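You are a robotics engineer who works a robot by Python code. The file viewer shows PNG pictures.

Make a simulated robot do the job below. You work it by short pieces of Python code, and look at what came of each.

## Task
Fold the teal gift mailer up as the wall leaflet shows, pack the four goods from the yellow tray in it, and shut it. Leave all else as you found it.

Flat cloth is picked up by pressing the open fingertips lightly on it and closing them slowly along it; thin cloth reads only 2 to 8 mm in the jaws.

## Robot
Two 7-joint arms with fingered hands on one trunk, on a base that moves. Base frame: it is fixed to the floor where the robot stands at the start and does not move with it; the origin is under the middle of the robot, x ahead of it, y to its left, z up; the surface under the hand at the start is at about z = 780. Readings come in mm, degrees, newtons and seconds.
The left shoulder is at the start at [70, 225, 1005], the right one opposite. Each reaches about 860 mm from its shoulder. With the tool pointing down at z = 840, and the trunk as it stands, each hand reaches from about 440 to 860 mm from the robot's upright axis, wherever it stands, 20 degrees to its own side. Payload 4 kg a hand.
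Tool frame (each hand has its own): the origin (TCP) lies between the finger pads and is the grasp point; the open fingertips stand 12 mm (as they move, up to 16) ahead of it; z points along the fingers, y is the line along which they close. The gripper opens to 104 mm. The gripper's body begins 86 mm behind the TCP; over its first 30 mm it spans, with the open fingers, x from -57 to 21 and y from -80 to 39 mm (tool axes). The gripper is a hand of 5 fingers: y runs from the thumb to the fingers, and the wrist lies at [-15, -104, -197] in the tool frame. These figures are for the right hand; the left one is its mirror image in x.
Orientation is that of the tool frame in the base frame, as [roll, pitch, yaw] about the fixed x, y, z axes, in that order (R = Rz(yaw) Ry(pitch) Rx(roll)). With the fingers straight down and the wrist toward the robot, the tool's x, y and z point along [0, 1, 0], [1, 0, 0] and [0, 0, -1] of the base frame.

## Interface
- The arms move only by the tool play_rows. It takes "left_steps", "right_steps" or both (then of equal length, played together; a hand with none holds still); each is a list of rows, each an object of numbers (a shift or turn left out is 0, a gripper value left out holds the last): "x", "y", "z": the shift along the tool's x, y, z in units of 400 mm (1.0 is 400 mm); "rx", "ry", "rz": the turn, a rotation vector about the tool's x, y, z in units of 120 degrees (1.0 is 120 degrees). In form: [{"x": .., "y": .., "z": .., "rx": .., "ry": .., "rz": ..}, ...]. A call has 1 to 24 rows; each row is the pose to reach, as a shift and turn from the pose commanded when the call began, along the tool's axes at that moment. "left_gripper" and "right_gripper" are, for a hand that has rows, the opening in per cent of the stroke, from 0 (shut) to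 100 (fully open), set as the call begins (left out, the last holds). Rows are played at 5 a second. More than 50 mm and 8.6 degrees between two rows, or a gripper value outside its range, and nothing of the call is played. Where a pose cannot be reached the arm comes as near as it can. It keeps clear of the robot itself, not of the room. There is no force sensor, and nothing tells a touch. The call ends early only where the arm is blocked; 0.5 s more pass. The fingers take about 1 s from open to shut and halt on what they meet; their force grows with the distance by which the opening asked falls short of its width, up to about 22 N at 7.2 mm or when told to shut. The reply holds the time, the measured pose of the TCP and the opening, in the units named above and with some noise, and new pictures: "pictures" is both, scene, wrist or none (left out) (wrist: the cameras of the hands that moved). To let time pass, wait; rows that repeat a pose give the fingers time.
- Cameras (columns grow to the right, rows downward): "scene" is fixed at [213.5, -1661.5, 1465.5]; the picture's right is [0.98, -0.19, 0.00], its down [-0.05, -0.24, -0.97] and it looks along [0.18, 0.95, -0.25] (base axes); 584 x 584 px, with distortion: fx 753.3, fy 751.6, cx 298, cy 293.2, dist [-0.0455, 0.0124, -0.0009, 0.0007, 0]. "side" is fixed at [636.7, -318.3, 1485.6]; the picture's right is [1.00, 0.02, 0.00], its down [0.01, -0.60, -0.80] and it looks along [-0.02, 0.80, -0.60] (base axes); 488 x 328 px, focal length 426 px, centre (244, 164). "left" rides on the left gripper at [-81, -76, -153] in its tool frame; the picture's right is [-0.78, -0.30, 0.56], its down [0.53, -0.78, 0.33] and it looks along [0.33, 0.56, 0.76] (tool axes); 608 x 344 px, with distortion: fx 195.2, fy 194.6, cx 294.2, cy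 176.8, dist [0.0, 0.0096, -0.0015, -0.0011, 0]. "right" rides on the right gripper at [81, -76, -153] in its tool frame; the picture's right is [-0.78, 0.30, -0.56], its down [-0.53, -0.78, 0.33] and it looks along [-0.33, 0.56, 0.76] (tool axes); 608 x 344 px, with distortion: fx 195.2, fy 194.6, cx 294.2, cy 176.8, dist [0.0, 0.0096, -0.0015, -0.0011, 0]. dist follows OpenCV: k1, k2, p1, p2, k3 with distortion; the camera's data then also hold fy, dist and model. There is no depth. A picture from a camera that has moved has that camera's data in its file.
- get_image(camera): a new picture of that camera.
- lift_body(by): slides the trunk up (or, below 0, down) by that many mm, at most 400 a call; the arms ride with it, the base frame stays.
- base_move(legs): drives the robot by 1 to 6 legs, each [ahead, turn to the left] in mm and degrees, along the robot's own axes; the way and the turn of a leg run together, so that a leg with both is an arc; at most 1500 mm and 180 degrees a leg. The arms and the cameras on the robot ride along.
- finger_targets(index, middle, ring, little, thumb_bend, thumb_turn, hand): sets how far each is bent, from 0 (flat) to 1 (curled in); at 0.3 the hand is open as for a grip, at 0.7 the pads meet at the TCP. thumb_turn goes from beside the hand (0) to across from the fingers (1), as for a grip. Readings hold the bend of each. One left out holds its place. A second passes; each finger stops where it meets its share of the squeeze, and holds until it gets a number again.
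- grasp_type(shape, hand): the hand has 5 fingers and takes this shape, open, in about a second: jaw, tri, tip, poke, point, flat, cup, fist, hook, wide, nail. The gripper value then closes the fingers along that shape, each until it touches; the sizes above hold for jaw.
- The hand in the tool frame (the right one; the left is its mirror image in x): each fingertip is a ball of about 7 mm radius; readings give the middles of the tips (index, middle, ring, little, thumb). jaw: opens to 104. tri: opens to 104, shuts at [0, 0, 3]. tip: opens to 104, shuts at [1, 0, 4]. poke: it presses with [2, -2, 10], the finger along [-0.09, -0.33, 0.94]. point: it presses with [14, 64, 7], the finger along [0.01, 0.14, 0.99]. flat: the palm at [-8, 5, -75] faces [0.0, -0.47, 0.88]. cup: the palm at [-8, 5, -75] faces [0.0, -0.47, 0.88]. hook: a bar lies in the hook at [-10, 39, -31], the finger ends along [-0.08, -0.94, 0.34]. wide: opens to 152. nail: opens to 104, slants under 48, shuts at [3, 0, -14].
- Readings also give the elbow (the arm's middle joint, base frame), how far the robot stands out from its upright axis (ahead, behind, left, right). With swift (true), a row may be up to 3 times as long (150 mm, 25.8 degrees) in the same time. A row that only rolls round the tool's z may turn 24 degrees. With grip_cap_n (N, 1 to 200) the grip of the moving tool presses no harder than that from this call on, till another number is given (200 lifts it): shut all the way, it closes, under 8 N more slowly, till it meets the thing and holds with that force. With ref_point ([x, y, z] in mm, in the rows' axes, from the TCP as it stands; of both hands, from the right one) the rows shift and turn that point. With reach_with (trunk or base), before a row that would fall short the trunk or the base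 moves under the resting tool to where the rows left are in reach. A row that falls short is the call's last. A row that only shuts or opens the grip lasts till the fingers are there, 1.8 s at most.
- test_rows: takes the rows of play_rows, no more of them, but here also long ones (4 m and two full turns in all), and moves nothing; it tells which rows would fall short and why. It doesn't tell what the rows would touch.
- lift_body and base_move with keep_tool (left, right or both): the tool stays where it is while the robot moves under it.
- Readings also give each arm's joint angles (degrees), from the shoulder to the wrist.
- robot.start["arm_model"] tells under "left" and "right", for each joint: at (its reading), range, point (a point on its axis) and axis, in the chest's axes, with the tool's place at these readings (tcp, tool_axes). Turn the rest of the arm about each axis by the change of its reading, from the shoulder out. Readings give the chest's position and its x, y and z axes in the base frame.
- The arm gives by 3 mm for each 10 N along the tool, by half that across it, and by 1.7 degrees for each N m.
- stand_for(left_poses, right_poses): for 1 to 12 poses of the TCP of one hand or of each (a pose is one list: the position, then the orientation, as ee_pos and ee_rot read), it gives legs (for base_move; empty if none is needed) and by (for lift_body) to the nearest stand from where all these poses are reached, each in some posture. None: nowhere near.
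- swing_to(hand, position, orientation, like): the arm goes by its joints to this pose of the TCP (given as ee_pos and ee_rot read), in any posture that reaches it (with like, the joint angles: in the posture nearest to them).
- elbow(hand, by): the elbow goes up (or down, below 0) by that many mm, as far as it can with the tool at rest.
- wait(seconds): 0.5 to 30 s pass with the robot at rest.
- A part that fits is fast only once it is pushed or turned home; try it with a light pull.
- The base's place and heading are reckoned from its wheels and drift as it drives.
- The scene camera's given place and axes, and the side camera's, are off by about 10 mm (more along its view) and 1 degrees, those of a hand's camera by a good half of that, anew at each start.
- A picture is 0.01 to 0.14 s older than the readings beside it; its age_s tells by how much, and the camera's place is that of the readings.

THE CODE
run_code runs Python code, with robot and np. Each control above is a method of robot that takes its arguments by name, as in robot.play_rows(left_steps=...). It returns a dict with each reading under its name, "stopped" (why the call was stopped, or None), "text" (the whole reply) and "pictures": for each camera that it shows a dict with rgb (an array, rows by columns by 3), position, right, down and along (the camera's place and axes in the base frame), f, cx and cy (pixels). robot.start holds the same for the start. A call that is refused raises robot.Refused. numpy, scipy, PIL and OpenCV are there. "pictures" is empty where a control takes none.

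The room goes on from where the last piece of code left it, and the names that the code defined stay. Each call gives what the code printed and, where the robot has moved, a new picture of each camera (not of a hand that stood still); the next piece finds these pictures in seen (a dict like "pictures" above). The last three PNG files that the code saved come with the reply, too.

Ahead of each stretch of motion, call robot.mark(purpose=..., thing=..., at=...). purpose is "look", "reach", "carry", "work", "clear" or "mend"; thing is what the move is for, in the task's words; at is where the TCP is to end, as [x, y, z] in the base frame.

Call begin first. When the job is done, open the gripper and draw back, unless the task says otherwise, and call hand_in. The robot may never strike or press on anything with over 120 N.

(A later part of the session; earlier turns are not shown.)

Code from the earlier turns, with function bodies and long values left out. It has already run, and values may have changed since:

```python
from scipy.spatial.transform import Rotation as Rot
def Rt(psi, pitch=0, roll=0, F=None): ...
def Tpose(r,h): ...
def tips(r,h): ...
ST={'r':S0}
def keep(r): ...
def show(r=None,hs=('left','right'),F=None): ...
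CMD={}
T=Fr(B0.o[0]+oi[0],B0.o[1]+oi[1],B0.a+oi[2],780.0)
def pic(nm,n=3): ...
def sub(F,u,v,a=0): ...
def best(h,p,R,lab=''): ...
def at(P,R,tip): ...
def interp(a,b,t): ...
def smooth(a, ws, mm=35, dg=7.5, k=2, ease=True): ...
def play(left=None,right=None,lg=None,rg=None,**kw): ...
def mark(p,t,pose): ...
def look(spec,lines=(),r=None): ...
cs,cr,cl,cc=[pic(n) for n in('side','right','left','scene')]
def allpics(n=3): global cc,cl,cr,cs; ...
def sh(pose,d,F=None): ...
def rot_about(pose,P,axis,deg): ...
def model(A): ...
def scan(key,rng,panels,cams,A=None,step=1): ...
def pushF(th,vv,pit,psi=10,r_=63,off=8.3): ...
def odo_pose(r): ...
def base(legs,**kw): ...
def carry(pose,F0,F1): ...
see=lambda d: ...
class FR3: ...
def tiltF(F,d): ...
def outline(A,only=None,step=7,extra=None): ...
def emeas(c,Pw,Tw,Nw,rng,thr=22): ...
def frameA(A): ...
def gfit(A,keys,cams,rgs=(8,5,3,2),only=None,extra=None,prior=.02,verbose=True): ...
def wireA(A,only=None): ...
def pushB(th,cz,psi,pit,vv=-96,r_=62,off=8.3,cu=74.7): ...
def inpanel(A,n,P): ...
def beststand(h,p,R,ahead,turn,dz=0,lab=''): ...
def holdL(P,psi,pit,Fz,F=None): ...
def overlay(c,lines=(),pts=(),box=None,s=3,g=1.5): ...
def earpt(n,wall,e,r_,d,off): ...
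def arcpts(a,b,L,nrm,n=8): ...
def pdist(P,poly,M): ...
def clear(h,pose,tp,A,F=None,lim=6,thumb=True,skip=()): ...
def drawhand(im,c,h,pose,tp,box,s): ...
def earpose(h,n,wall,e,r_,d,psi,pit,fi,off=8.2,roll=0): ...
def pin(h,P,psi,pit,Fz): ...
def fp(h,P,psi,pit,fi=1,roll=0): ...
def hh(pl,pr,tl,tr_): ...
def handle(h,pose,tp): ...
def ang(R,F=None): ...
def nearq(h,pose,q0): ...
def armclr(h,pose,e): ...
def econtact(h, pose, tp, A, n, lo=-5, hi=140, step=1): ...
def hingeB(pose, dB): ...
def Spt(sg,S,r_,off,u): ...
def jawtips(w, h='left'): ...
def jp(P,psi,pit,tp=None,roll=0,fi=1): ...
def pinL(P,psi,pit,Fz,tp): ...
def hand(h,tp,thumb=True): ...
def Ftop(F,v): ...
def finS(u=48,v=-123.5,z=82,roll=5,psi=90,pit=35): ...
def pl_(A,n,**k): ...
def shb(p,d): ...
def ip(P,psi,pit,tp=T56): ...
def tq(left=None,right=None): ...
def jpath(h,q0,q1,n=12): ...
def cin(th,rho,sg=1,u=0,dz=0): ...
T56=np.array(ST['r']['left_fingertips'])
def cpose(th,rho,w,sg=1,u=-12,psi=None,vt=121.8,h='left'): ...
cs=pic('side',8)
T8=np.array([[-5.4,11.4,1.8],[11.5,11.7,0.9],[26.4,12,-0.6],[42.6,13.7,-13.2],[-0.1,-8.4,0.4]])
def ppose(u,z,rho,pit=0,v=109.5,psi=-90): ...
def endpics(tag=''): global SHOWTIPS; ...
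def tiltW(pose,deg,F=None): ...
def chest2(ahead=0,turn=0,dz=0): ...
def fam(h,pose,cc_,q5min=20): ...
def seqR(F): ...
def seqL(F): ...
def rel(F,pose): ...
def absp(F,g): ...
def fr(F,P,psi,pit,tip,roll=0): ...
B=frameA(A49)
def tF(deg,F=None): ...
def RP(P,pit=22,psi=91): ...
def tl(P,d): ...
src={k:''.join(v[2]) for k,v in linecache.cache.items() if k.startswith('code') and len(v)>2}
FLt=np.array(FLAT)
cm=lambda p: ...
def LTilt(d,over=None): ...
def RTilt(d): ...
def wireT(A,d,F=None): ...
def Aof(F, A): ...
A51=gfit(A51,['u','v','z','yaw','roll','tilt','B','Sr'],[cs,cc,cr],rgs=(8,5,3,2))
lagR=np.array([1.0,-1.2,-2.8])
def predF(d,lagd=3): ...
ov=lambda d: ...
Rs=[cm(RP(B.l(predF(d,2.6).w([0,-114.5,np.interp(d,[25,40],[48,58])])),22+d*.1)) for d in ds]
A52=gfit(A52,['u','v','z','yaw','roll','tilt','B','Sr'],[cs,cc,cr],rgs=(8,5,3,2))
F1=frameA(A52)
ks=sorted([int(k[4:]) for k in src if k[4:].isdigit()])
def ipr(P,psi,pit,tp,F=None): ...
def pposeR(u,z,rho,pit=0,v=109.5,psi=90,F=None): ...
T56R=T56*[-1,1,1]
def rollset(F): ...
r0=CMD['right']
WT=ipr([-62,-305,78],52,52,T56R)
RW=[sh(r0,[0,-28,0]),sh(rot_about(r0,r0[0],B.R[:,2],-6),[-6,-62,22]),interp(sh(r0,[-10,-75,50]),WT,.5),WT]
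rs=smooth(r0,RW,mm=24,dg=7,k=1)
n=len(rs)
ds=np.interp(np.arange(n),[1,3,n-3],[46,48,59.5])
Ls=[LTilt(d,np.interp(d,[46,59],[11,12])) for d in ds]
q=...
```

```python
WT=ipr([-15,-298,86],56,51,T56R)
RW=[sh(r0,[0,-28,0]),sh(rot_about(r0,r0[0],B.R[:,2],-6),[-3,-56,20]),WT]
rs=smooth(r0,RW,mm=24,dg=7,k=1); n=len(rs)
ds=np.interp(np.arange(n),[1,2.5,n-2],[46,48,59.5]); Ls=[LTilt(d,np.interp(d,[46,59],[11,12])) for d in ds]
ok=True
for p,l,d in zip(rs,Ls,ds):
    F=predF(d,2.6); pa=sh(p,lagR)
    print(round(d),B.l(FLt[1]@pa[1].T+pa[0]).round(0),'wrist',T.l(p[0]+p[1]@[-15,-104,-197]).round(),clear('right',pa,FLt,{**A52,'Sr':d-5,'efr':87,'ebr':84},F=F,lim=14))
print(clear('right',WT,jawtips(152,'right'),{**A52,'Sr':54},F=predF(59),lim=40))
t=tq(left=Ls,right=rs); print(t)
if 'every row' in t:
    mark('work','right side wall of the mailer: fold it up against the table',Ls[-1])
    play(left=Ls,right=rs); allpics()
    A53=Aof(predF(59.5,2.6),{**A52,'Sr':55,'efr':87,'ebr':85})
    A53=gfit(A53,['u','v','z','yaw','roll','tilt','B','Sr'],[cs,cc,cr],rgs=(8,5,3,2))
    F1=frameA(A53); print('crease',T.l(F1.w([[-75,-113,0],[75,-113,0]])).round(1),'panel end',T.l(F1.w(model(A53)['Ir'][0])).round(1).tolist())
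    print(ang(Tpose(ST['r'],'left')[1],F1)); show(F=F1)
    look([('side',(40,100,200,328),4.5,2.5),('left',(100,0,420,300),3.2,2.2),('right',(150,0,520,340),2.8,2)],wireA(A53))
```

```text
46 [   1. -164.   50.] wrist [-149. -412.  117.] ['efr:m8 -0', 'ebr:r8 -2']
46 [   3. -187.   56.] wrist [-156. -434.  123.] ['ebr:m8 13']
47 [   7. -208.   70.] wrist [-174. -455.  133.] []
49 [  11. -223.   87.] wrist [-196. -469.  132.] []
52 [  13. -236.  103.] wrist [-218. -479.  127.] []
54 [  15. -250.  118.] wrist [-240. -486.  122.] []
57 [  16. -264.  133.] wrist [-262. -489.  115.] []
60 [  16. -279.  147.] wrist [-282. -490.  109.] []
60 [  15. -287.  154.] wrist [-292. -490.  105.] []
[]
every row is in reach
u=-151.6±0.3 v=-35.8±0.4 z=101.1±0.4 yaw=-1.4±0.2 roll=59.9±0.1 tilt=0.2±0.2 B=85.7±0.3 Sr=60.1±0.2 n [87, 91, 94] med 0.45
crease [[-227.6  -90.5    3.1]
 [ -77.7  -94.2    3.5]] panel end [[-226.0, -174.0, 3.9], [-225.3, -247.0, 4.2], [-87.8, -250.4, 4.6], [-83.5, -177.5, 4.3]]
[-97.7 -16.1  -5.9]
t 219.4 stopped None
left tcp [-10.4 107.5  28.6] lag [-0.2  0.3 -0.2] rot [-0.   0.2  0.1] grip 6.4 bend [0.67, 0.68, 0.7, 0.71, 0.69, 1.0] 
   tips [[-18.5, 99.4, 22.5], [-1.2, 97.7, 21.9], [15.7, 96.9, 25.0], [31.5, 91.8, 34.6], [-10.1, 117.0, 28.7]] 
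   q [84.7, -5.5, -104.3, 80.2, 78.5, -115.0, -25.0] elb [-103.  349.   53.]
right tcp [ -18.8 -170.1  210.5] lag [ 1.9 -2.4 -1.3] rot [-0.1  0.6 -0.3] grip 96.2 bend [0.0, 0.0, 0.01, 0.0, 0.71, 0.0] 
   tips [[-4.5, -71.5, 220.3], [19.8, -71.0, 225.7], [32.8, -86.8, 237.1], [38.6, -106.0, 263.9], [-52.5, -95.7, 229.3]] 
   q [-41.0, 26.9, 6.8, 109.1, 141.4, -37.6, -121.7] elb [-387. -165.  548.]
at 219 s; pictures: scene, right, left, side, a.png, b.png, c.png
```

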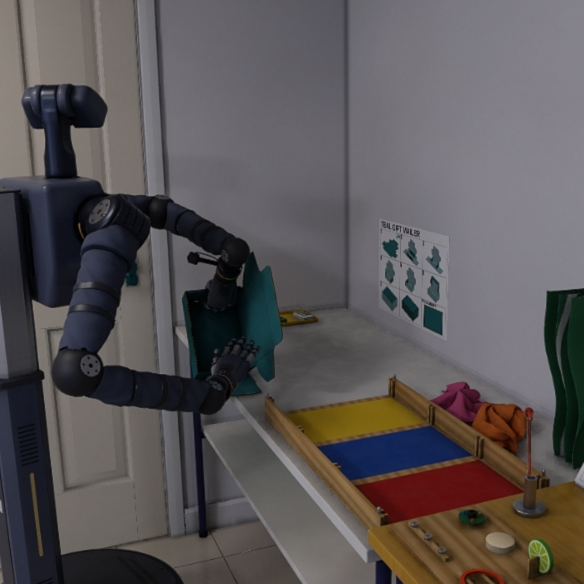

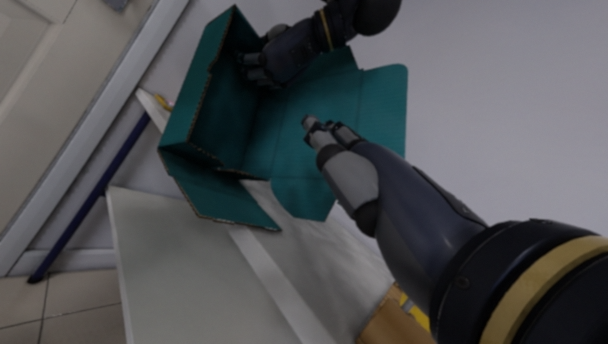

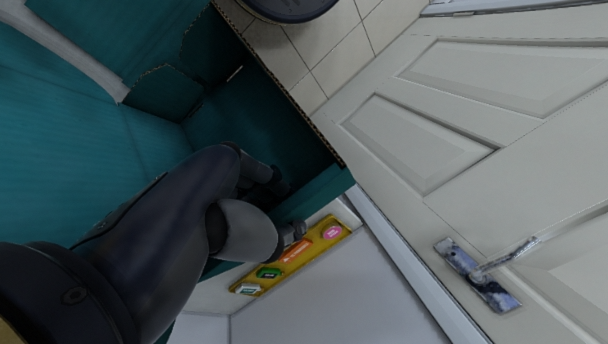

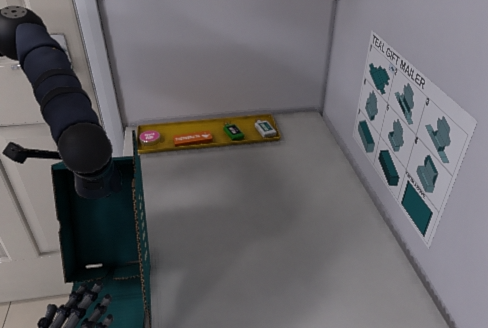

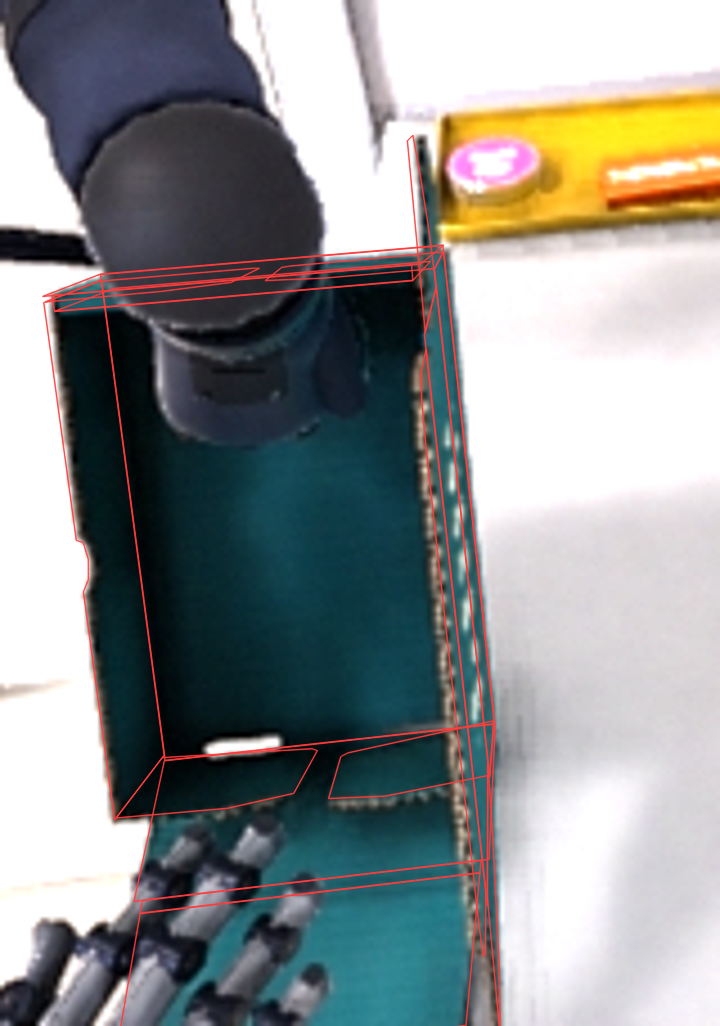

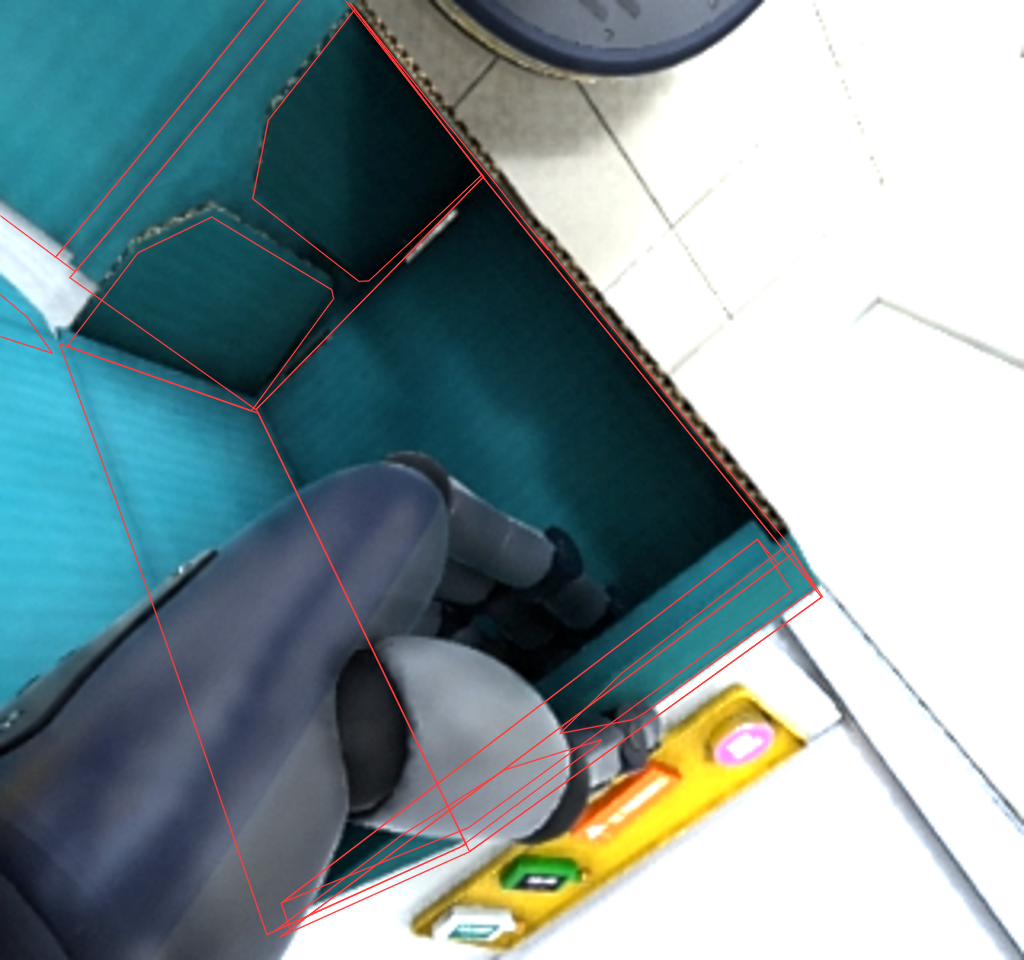

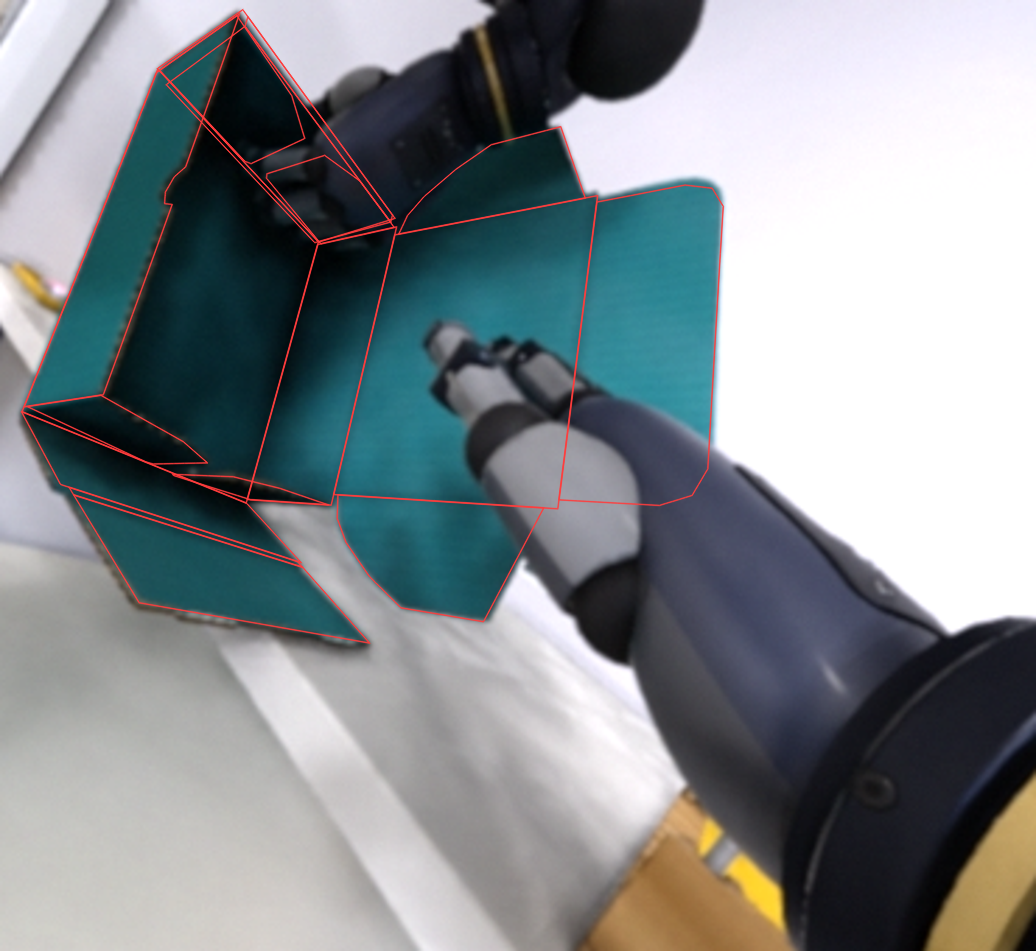

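```python
Bn=sub(T,-148+70,19,-1.2)
ds=[57,52,45.5,39,32,25,18,12,6,2,0]; n=len(ds)
ss=np.clip((57-np.array(ds))/55,0,1); ss=ss*ss*(3-2*ss)
def Llev(d,s):
    p=LTilt(d,np.interp(d,[0,59],[11,12])); p=rot_about(p,p[0],[0,0,1.],1.5*s); return (p[0]+T.R@[70*s,0,-1.5*s],p[1])
Ls=[Llev(d,s) for d,s in zip(ds,ss)]
lagR=np.array([1.5,-2,-1.5])
PRE=ipr([-36,-250,74],52,54,T56R,Bn)
rs=[CMD['right']]*2+smooth(CMD['right'],[interp(CMD['right'],sh(PRE,[0,-40,6]),.6),cm(PRE)],mm=9,dg=7,k=1)
print(len(rs),n); rs=rs[:1]*(max(0,n+1-len(rs)))+rs
for i,p in enumerate(rs):
    d=ds[min(i,n-1)]; s=ss[min(i,n-1)]; Fi=tF(d,sub(T,-148+70*s,19,-1.2))
    print(d,Bn.l(p[0]+p[1]@T56R[0]).round(),[clear('right',p,T56R,{**A53,'Sr':max(d,S_)},F=Fi,lim=14) for S_ in(33,42,50)])
print(tq(left=Ls,right=rs))
```

```text
12 11
57 [ -85. -299.   86.] [[], [], []]
52 [ -85. -299.   86.] [[], [], []]
45.5 [ -81. -298.   85.] [[], [], []]
39 [ -72. -296.   84.] [[], [], []]
32 [ -64. -293.   83.] [[], [], []]
25 [ -58. -289.   82.] [[], [], []]
18 [ -52. -282.   81.] [[], [], []]
12 [ -49. -275.   80.] [[], [], []]
6 [ -45. -267.   78.] [['Ir:i8 10'], [], []]
2 [ -42. -260.   77.] [['Ir:i8 6'], [], []]
0 [ -39. -252.   76.] [['Ir:i7 5', 'table:t10 13'], ['table:t10 13'], ['table:t10 13']]
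0 [ -37. -248.   76.] [['Ir:i7 1', 'table:t10 12'], ['table:t10 12'], ['table:t10 12']]
every row is in reach
at 219 s; pictures: scene, side
```

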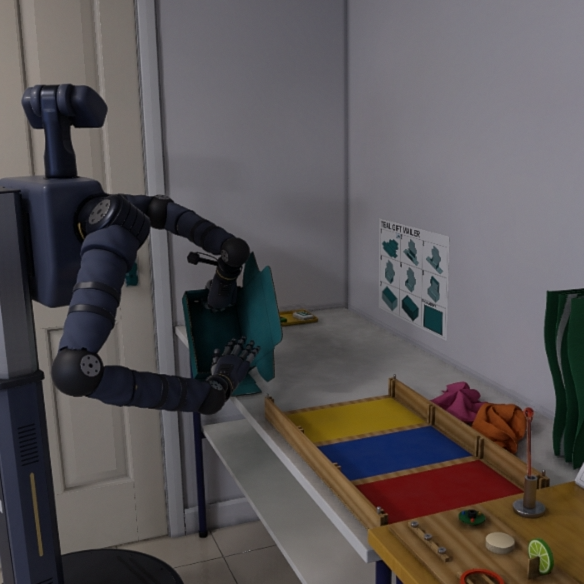

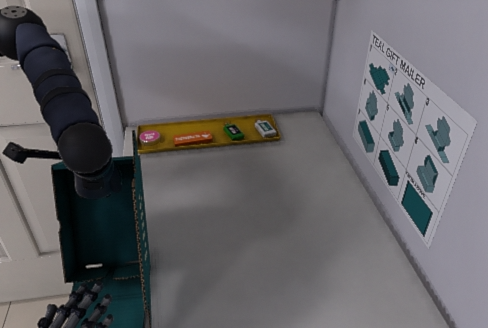

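```python
rs=rs[:-2]
mark('reach','right side wall of the mailer',rs[-1])
r=keep(robot.grasp_type(shape='wide',hand='right'))
mark('carry','mailer: level it and slide it onto the table',Ls[-1])
play(left=Ls,right=rs,rg=37); allpics()
A54={**A53,'u':-78,'v':19,'yaw':-1.2,'z':0,'roll':0,'tilt':0,'Sr':42}
A54=gfit(A54,['u','v','yaw','B','Sr'],[cs,cc,cr],rgs=(12,8,5,3,2))
B=frameA(A54); print(ang(Tpose(ST['r'],'left')[1],B)); show(); print(ST['r']['right_fingertips'])
look([('side',(60,100,240,328),4.5,2.5),('left',(100,0,420,300),3.2,2.2),('right',(150,0,520,340),2.8,2)],wireA(A54))
```

```text
u=-86.8±0.4 v=17.6±0.4 yaw=-5.7±0.1 B=86.5±0.1 Sr=26.8±0.3 n [85, 104, 136] med 0.51
[-91.3 -15.9  -5.5]
t 223.1 stopped None
left tcp [-12.5 110.   29.8] lag [ 0.4 -1.6  0.4] rot [0.2 0.1 0.3] grip 6.6 bend [0.68, 0.67, 0.68, 0.7, 0.68, 1.0] 
   tips [[-19.8, 100.8, 24.5], [-2.2, 99.8, 22.5], [14.7, 99.6, 25.0], [31.2, 99.0, 34.7], [-11.4, 119.0, 31.0]] 
   q [65.9, 21.8, -85.1, 54.3, 96.2, -76.1, -85.0] elb [-270.  189.  339.]
right tcp [ -18.6 -282.6   46.4] lag [ 2.2  0.6 -5.8] rot [-0.4  0.4  0.1] grip 56.5 bend [0.48, 0.48, 0.49, 0.49, 0.48, 1.0] 
   tips [[-10.1, -259.3, 72.5], [4.5, -268.9, 71.8], [16.7, -279.7, 75.8], [24.4, -295.9, 84.6], [-28.5, -298.5, 16.1]] 
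   q [-31.0, 21.5, 2.0, 104.0, 138.4, -33.7, -122.4] elb [-385. -604.  193.]
[[5.7, 35.4, 3.7], [-11.8, 34.8, 4.0], [-27.9, 36.6, -0.3], [-43.2, 38.0, -13.1], [-0.3, -35.5, 3.2]]
at 223 s; pictures: scene, right, left, side, a.png, b.png, c.png
```

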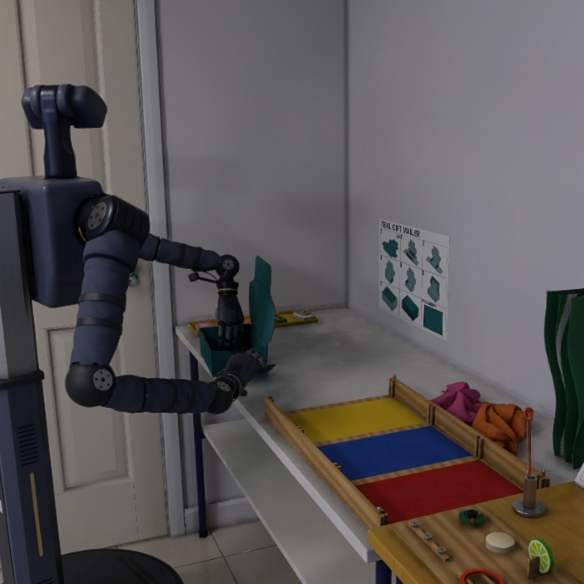

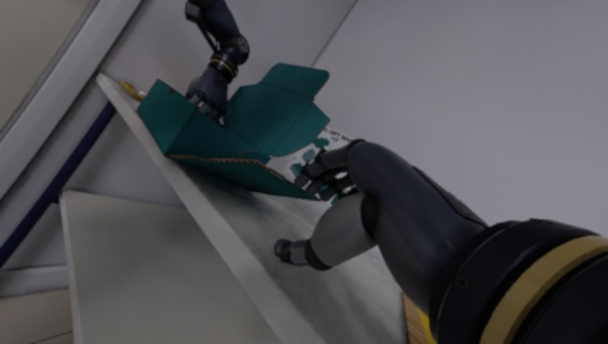

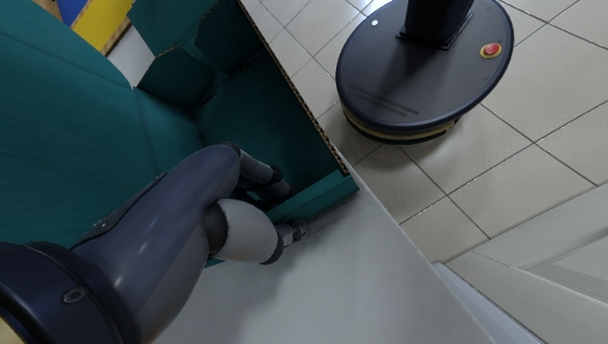

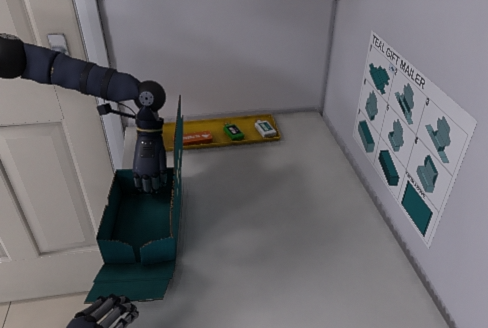

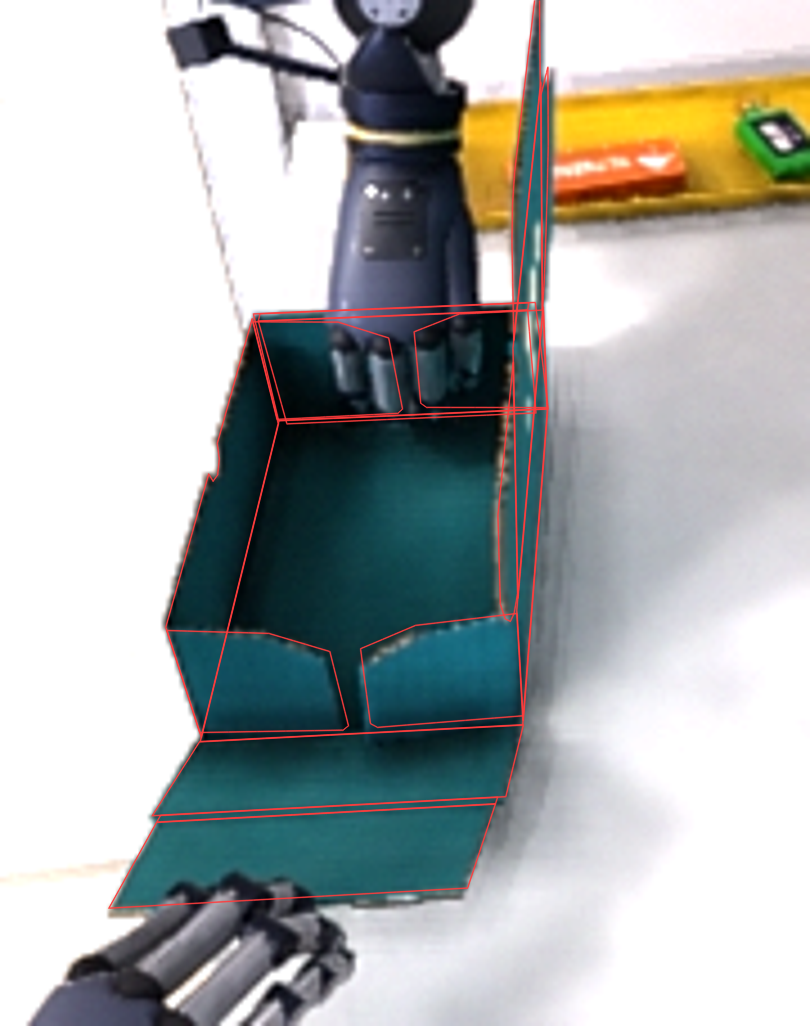

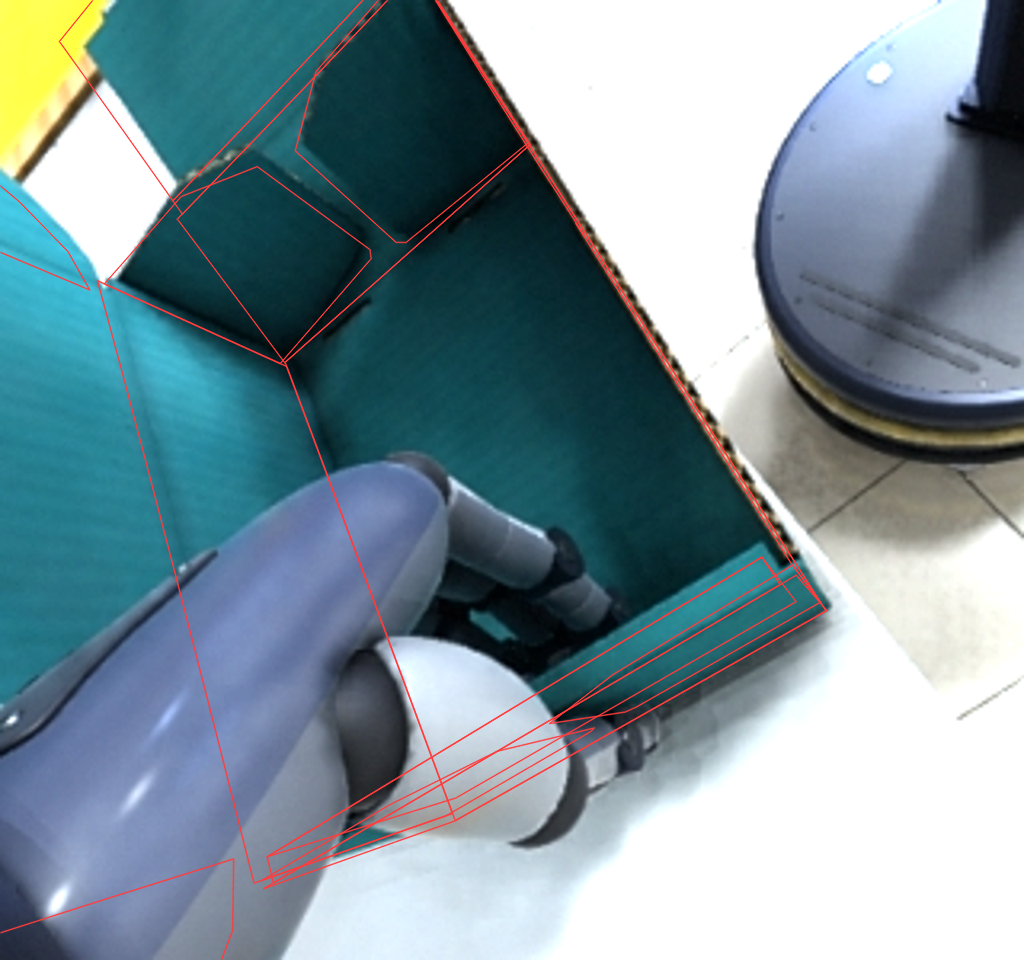

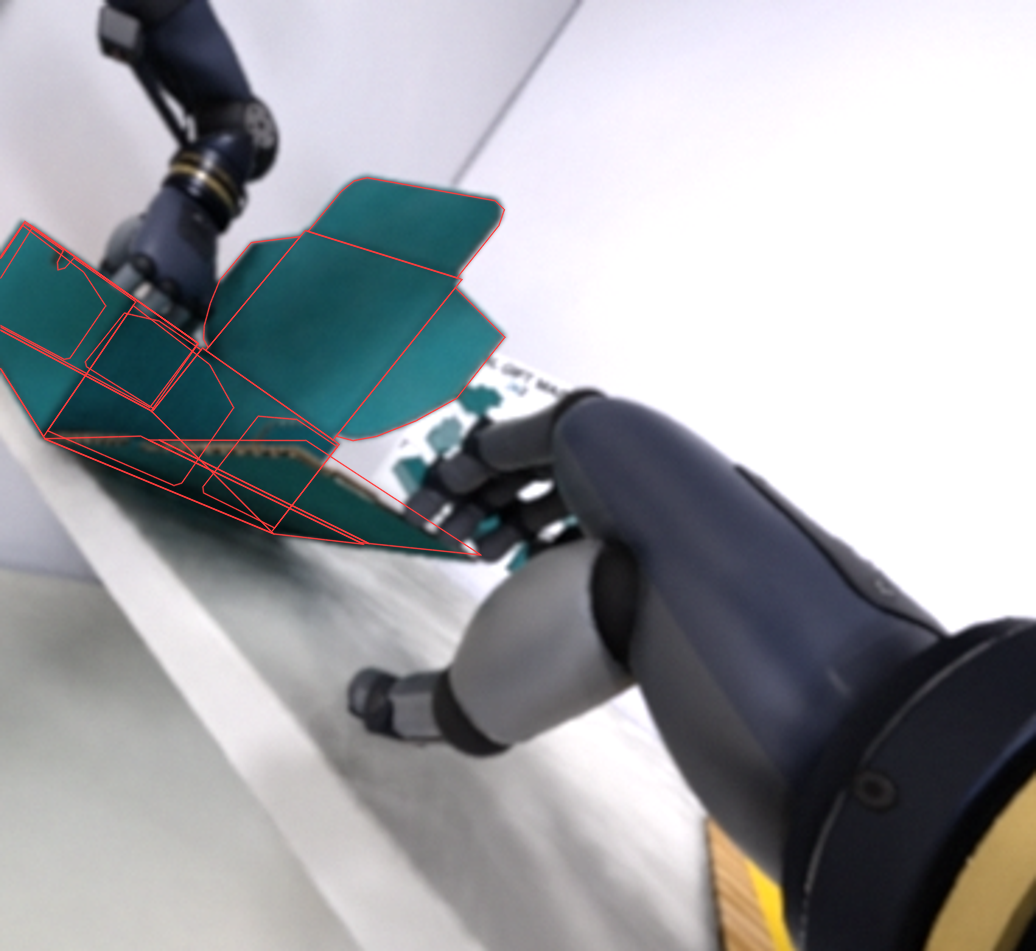

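```python
A54=gfit({**A54,'Tr':0,'Ir':0},['u','v','yaw','B','Sr','Tr'],[cs,cc,cr],rgs=(4,3,2)); A54.update(efr=86,ebr=80)
B=frameA(A54); print(B.l(tips(ST['r'],'right')).round(1), ang(Tpose(ST['r'],'right')[1]))
print(model(A54)['Ir'][0].round(1).tolist())
print(clear('right',Tpose(ST['r'],'right'),np.array(ST['r']['right_fingertips']),A54,lim=12))
for w in (14,26):
  tp=jawtips(w,'right')
  for psi in (55,):
    for pit in (52,58,64):
      for P in ([-20,-262,46],[-20,-240,42],[-20,-232,42]):
        p=ipr(P,psi,pit,tp); print(w,psi,pit,P,clear('right',p,tp,A54,lim=25),T.l(p[0]+p[1]@[-15,-104,-197]).round())
```

```text
u=-87.9±0.4 v=17.2±0.4 yaw=-5.8±0.1 B=86.3±0.1 Sr=25.4±0.6 Tr=-1.8±1.4 n [74, 106, 146] med 0.54
[[  -8.7 -258.7   72.5]
 [   5.9 -268.4   71.8]
 [  18.2 -279.1   75.8]
 [  25.9 -295.3   84.6]
 [ -27.  -297.9   16.1]] [57.  53.2  0.2]
[[-71.3, -187.6, 36.2], [-68.8, -254.6, 65.3], [68.8, -254.6, 65.3], [71.3, -187.6, 36.2]]
['Ir:i8 1', 'table:t10 9']
14 55 52 [-20, -262, 46] ['Ir:i7 2', 'table:t10 17'] [-269. -430.   77.]
14 55 52 [-20, -240, 42] ['Ir:i6 -4', 'table:t10 13'] [-267. -408.   73.]
14 55 52 [-20, -232, 42] ['Ir:i7 -7', 'table:t10 13'] [-266. -400.   73.]
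14 55 58 [-20, -262, 46] ['Ir:i7 4', 'table:t10 15'] [-270. -432.   52.]
14 55 58 [-20, -240, 42] ['Ir:i6 -6', 'table:t10 11'] [-268. -410.   48.]
14 55 58 [-20, -232, 42] ['Ir:i7 -7', 'table:t10 11'] [-267. -402.   48.]
14 55 64 [-20, -262, 46] ['Ir:i7 5', 'table:t10 14'] [-270. -431.   28.]
14 55 64 [-20, -240, 42] ['Ir:i6 -7', 'table:t10 10'] [-268. -409.   24.]
14 55 64 [-20, -232, 42] ['Ir:i7 -6', 'table:t10 10'] [-267. -401.   24.]
26 55 52 [-20, -262, 46] ['Ir:i7 3', 'table:t10 8'] [-272. -433.   72.]
26 55 52 [-20, -240, 42] ['Ir:i6 -5', 'table:t10 4'] [-269. -411.   68.]
26 55 52 [-20, -232, 42] ['Ir:i7 -7', 'table:t10 4'] [-269. -403.   68.]
26 55 58 [-20, -262, 46] ['Ir:i7 4', 'table:t10 5'] [-273. -434.   47.]
26 55 58 [-20, -240, 42] ['Ir:i6 -7', 'table:t10 1'] [-270. -412.   43.]
26 55 58 [-20, -232, 42] ['Ir:i7 -6', 'table:t10 1'] [-269. -404.   43.]
26 55 64 [-20, -262, 46] ['Ir:i7 5', 'table:t10 3'] [-272. -433.   23.]
26 55 64 [-20, -240, 42] ['Ir:i6 -8', 'table:t10 -1'] [-270. -411.   19.]
26 55 64 [-20, -232, 42] ['Ir:i7 -5', 'table:t10 -1'] [-269. -403.   19.]
at 223 s; pictures: none, as the robot has not moved
```

```python
lagR=np.array([2,0,-5.])
T14=jawtips(14,'right')
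X=[ipr(P,a,b,T14) for P,a,b in(([-18,-263,44],57,54),([-20,-248,45],58,55),([-20,-234,64],59,54),([-20,-211,86],60,53),([-21,-184,100],62,52))]
for p in X:
    print(B.l(p[0]+p[1]@T14[0]).round(),econtact('right',p,T14,{**A54,'Tr':0},'Ir',0,-1) , [ (S_,clear('right',p,T14,{**A54,'Sr':S_,'Tr':0},lim=0)) for S_ in range(20,80,3) if not clear('right',p,T14,{**A54,'Sr':S_,'Tr':0},lim=1) and S_>24][:1],T.l(p[0]+p[1]@[-15,-104,-197]).round())
rs=[CMD['right']]+smooth(CMD['right'],[cm(p) for p in X],mm=15,dg=6,k=1)
for p in rs: print(B.l(p[0]+p[1]@T14[0]+B.R@lagR).round(),end=' ')
t=tq(right=rs); print(t)
if 'every row' in t:
    mark('work','right side wall of the mailer: fold it up',rs[-1])
    play(right=rs,rg=9); allpics()
    A55=gfit({**A54,'Sr':52,'Tr':10,'Ir':10},['u','v','yaw','B','Sr','Tr','Ir'],[cs,cc,cr],rgs=(12,8,5,3,2))
    show(F=frameA(A55))
    look([('side',(60,100,240,328),4.5,2.5),('left',(100,0,420,300),3.2,2.2),('right',(100,0,470,340),2.8,2)],wireA(A55))
```

```text
[ -18. -263.   44.] None [(26, [])] [-261. -437.   67.]
[ -20. -248.   45.] None [(32, [])] [-258. -424.   64.]
[ -20. -234.   64.] None [(41, [])] [-253. -412.   87.]
[ -20. -211.   86.] None [(53, [])] [-247. -391.  113.]
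[ -21. -184.  100.] None [(26, [])] [-238. -367.  131.]
[ -16. -270.   56.] [ -17. -264.   51.] [ -19. -252.   49.] [ -20. -241.   56.] [ -20. -232.   65.] [ -20. -222.   75.] [ -20. -212.   83.] [ -20. -201.   90.] [ -21. -190.   97.] [ -21. -184.  100.] every row is in reach
u=-85.3±0.3 v=26.6±0.5 yaw=-6.4±0.1 B=85.7±0.1 Sr=36.2±1.2 Tr=102.3±9.4 Ir=-59.3±11.9 n [61, 116, 76] med 0.43
t 226.2 stopped None
left tcp [-14.  101.1  30. ] lag [ 0.8 -1.3  0.6] rot [0.1 0.2 0.2] grip 6.3 bend [0.69, 0.67, 0.68, 0.71, 0.68, 1.0] 
   tips [[-21.2, 91.7, 24.7], [-3.6, 91.0, 22.7], [14.5, 92.0, 25.6], [29.7, 91.6, 35.9], [-14.2, 110.0, 30.7]] 
   q [65.8, 21.7, -85.0, 54.0, 96.3, -76.2, -85.3] elb [-273.  176.  339.]
right tcp [ -20.6 -207.4   93. ] lag [ 1.8 -0.3 -3.4] rot [-0.4  0.7  0.1] grip 12.1 bend [0.66, 0.65, 0.65, 0.65, 0.66, 1.0] 
   tips [[-20.5, -194.4, 101.2], [-5.0, -201.6, 101.1], [8.7, -213.0, 103.3], [18.1, -226.2, 112.5], [-23.8, -213.2, 78.8]] 
   q [-22.0, 30.1, -14.3, 113.1, 131.1, -15.7, -110.6] elb [-319. -631.  192.]
at 226 s; pictures: scene, right, side, a.png, b.png, c.png
```

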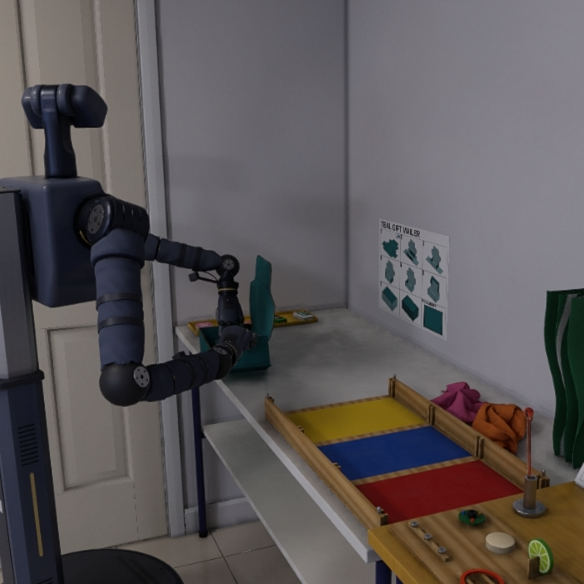

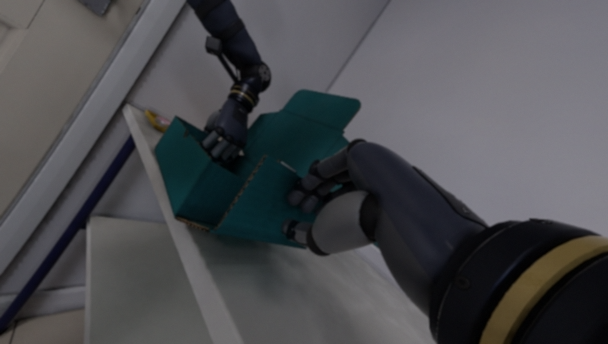

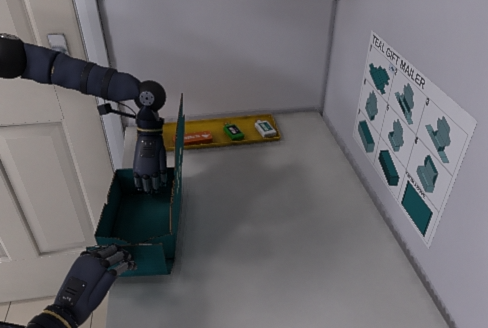

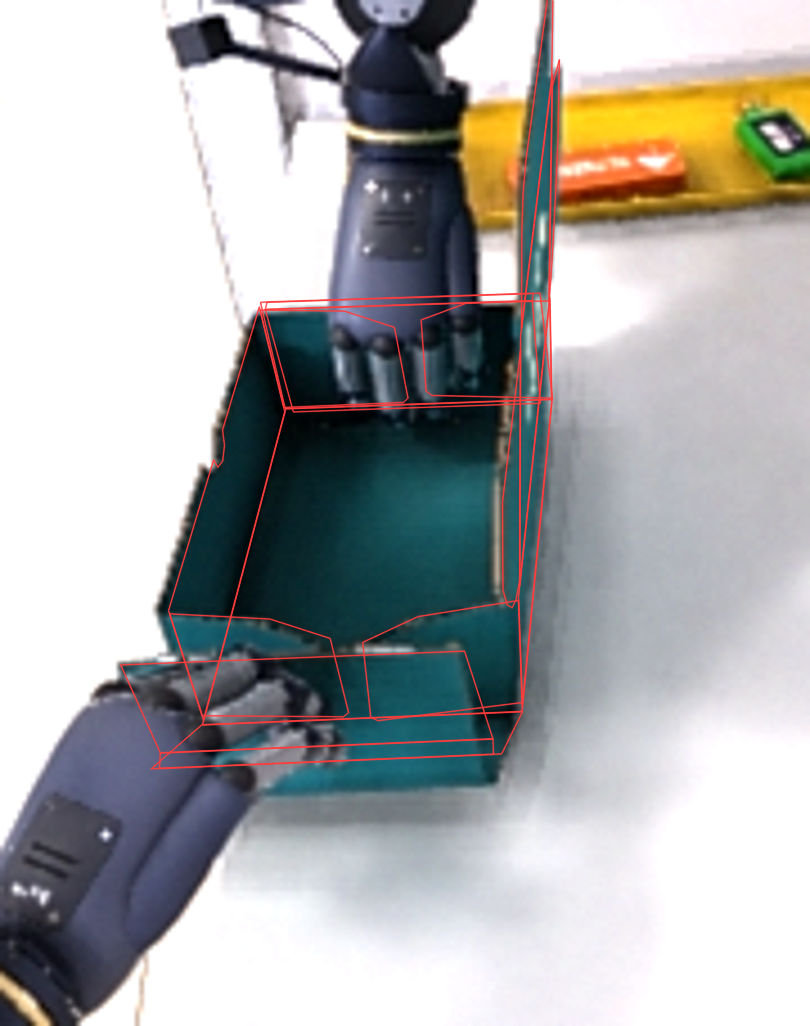

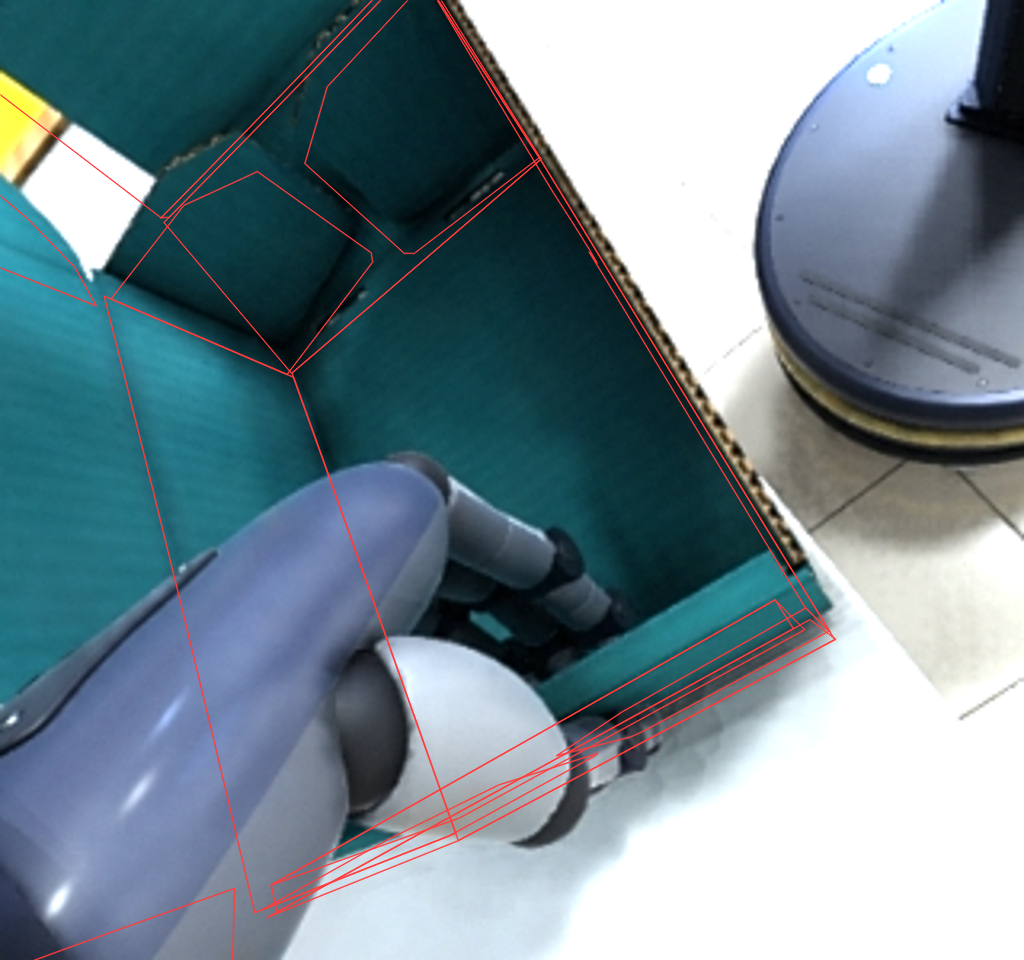

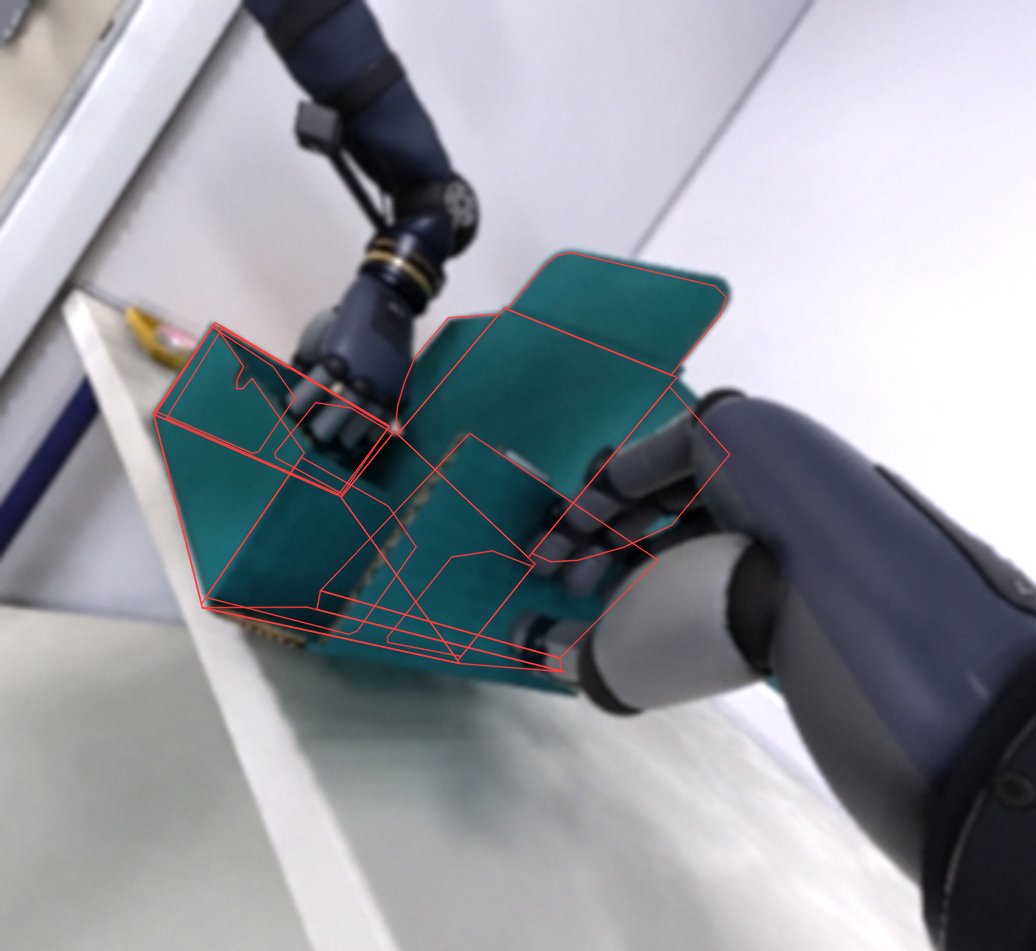

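```python
def gfit2(A,keys,cams,ties={},**kw):
    # ties: {'Ir':'Tr'}
    global model
    m0=model
    def m1(A_):
        A2=dict(A_)
        for a,b in ties.items(): A2[a]=A2[b]
        return m0(A2)
    model=m1
    try: A=gfit(A,keys,cams,**kw)
    finally: model=m0
    for a,b in ties.items(): A[a]=A[b]
    return A
for S_,T_ in ((30,28),(38,20)):
    A55=gfit2({**A54,'Sr':S_,'Tr':T_,'Ir':T_,'roll':-1.5,'z':3},['u','v','yaw','z','roll','B','Sr','Tr'],[cs,cc,cr],{'Ir':'Tr'},rgs=(8,5,3,2))
cl=pic('left',8)
look([('side',(80,200,200,300),8,2.5),('left',(110,0,300,150),5.5,3.5),('right',(140,130,360,270),5,2.5)],wireA(A55))
```

```text
u=-86.9±0.5 v=18.4±0.7 yaw=-6.4±0.1 z=3.6±0.3 roll=-1.6±0.2 B=85.7±0.1 Sr=26.7±0.5 Tr=33.8±0.6 n [66, 110, 87] med 0.33
u=-84.7±0.5 v=18.3±0.8 yaw=-6.3±0.1 z=3.3±0.2 roll=-1.5±0.2 B=86.2±0.1 Sr=35.0±1.6 Tr=24.2±1.8 n [64, 110, 80] med 0.23
at 226 s; pictures: a.png, b.png, c.png
```

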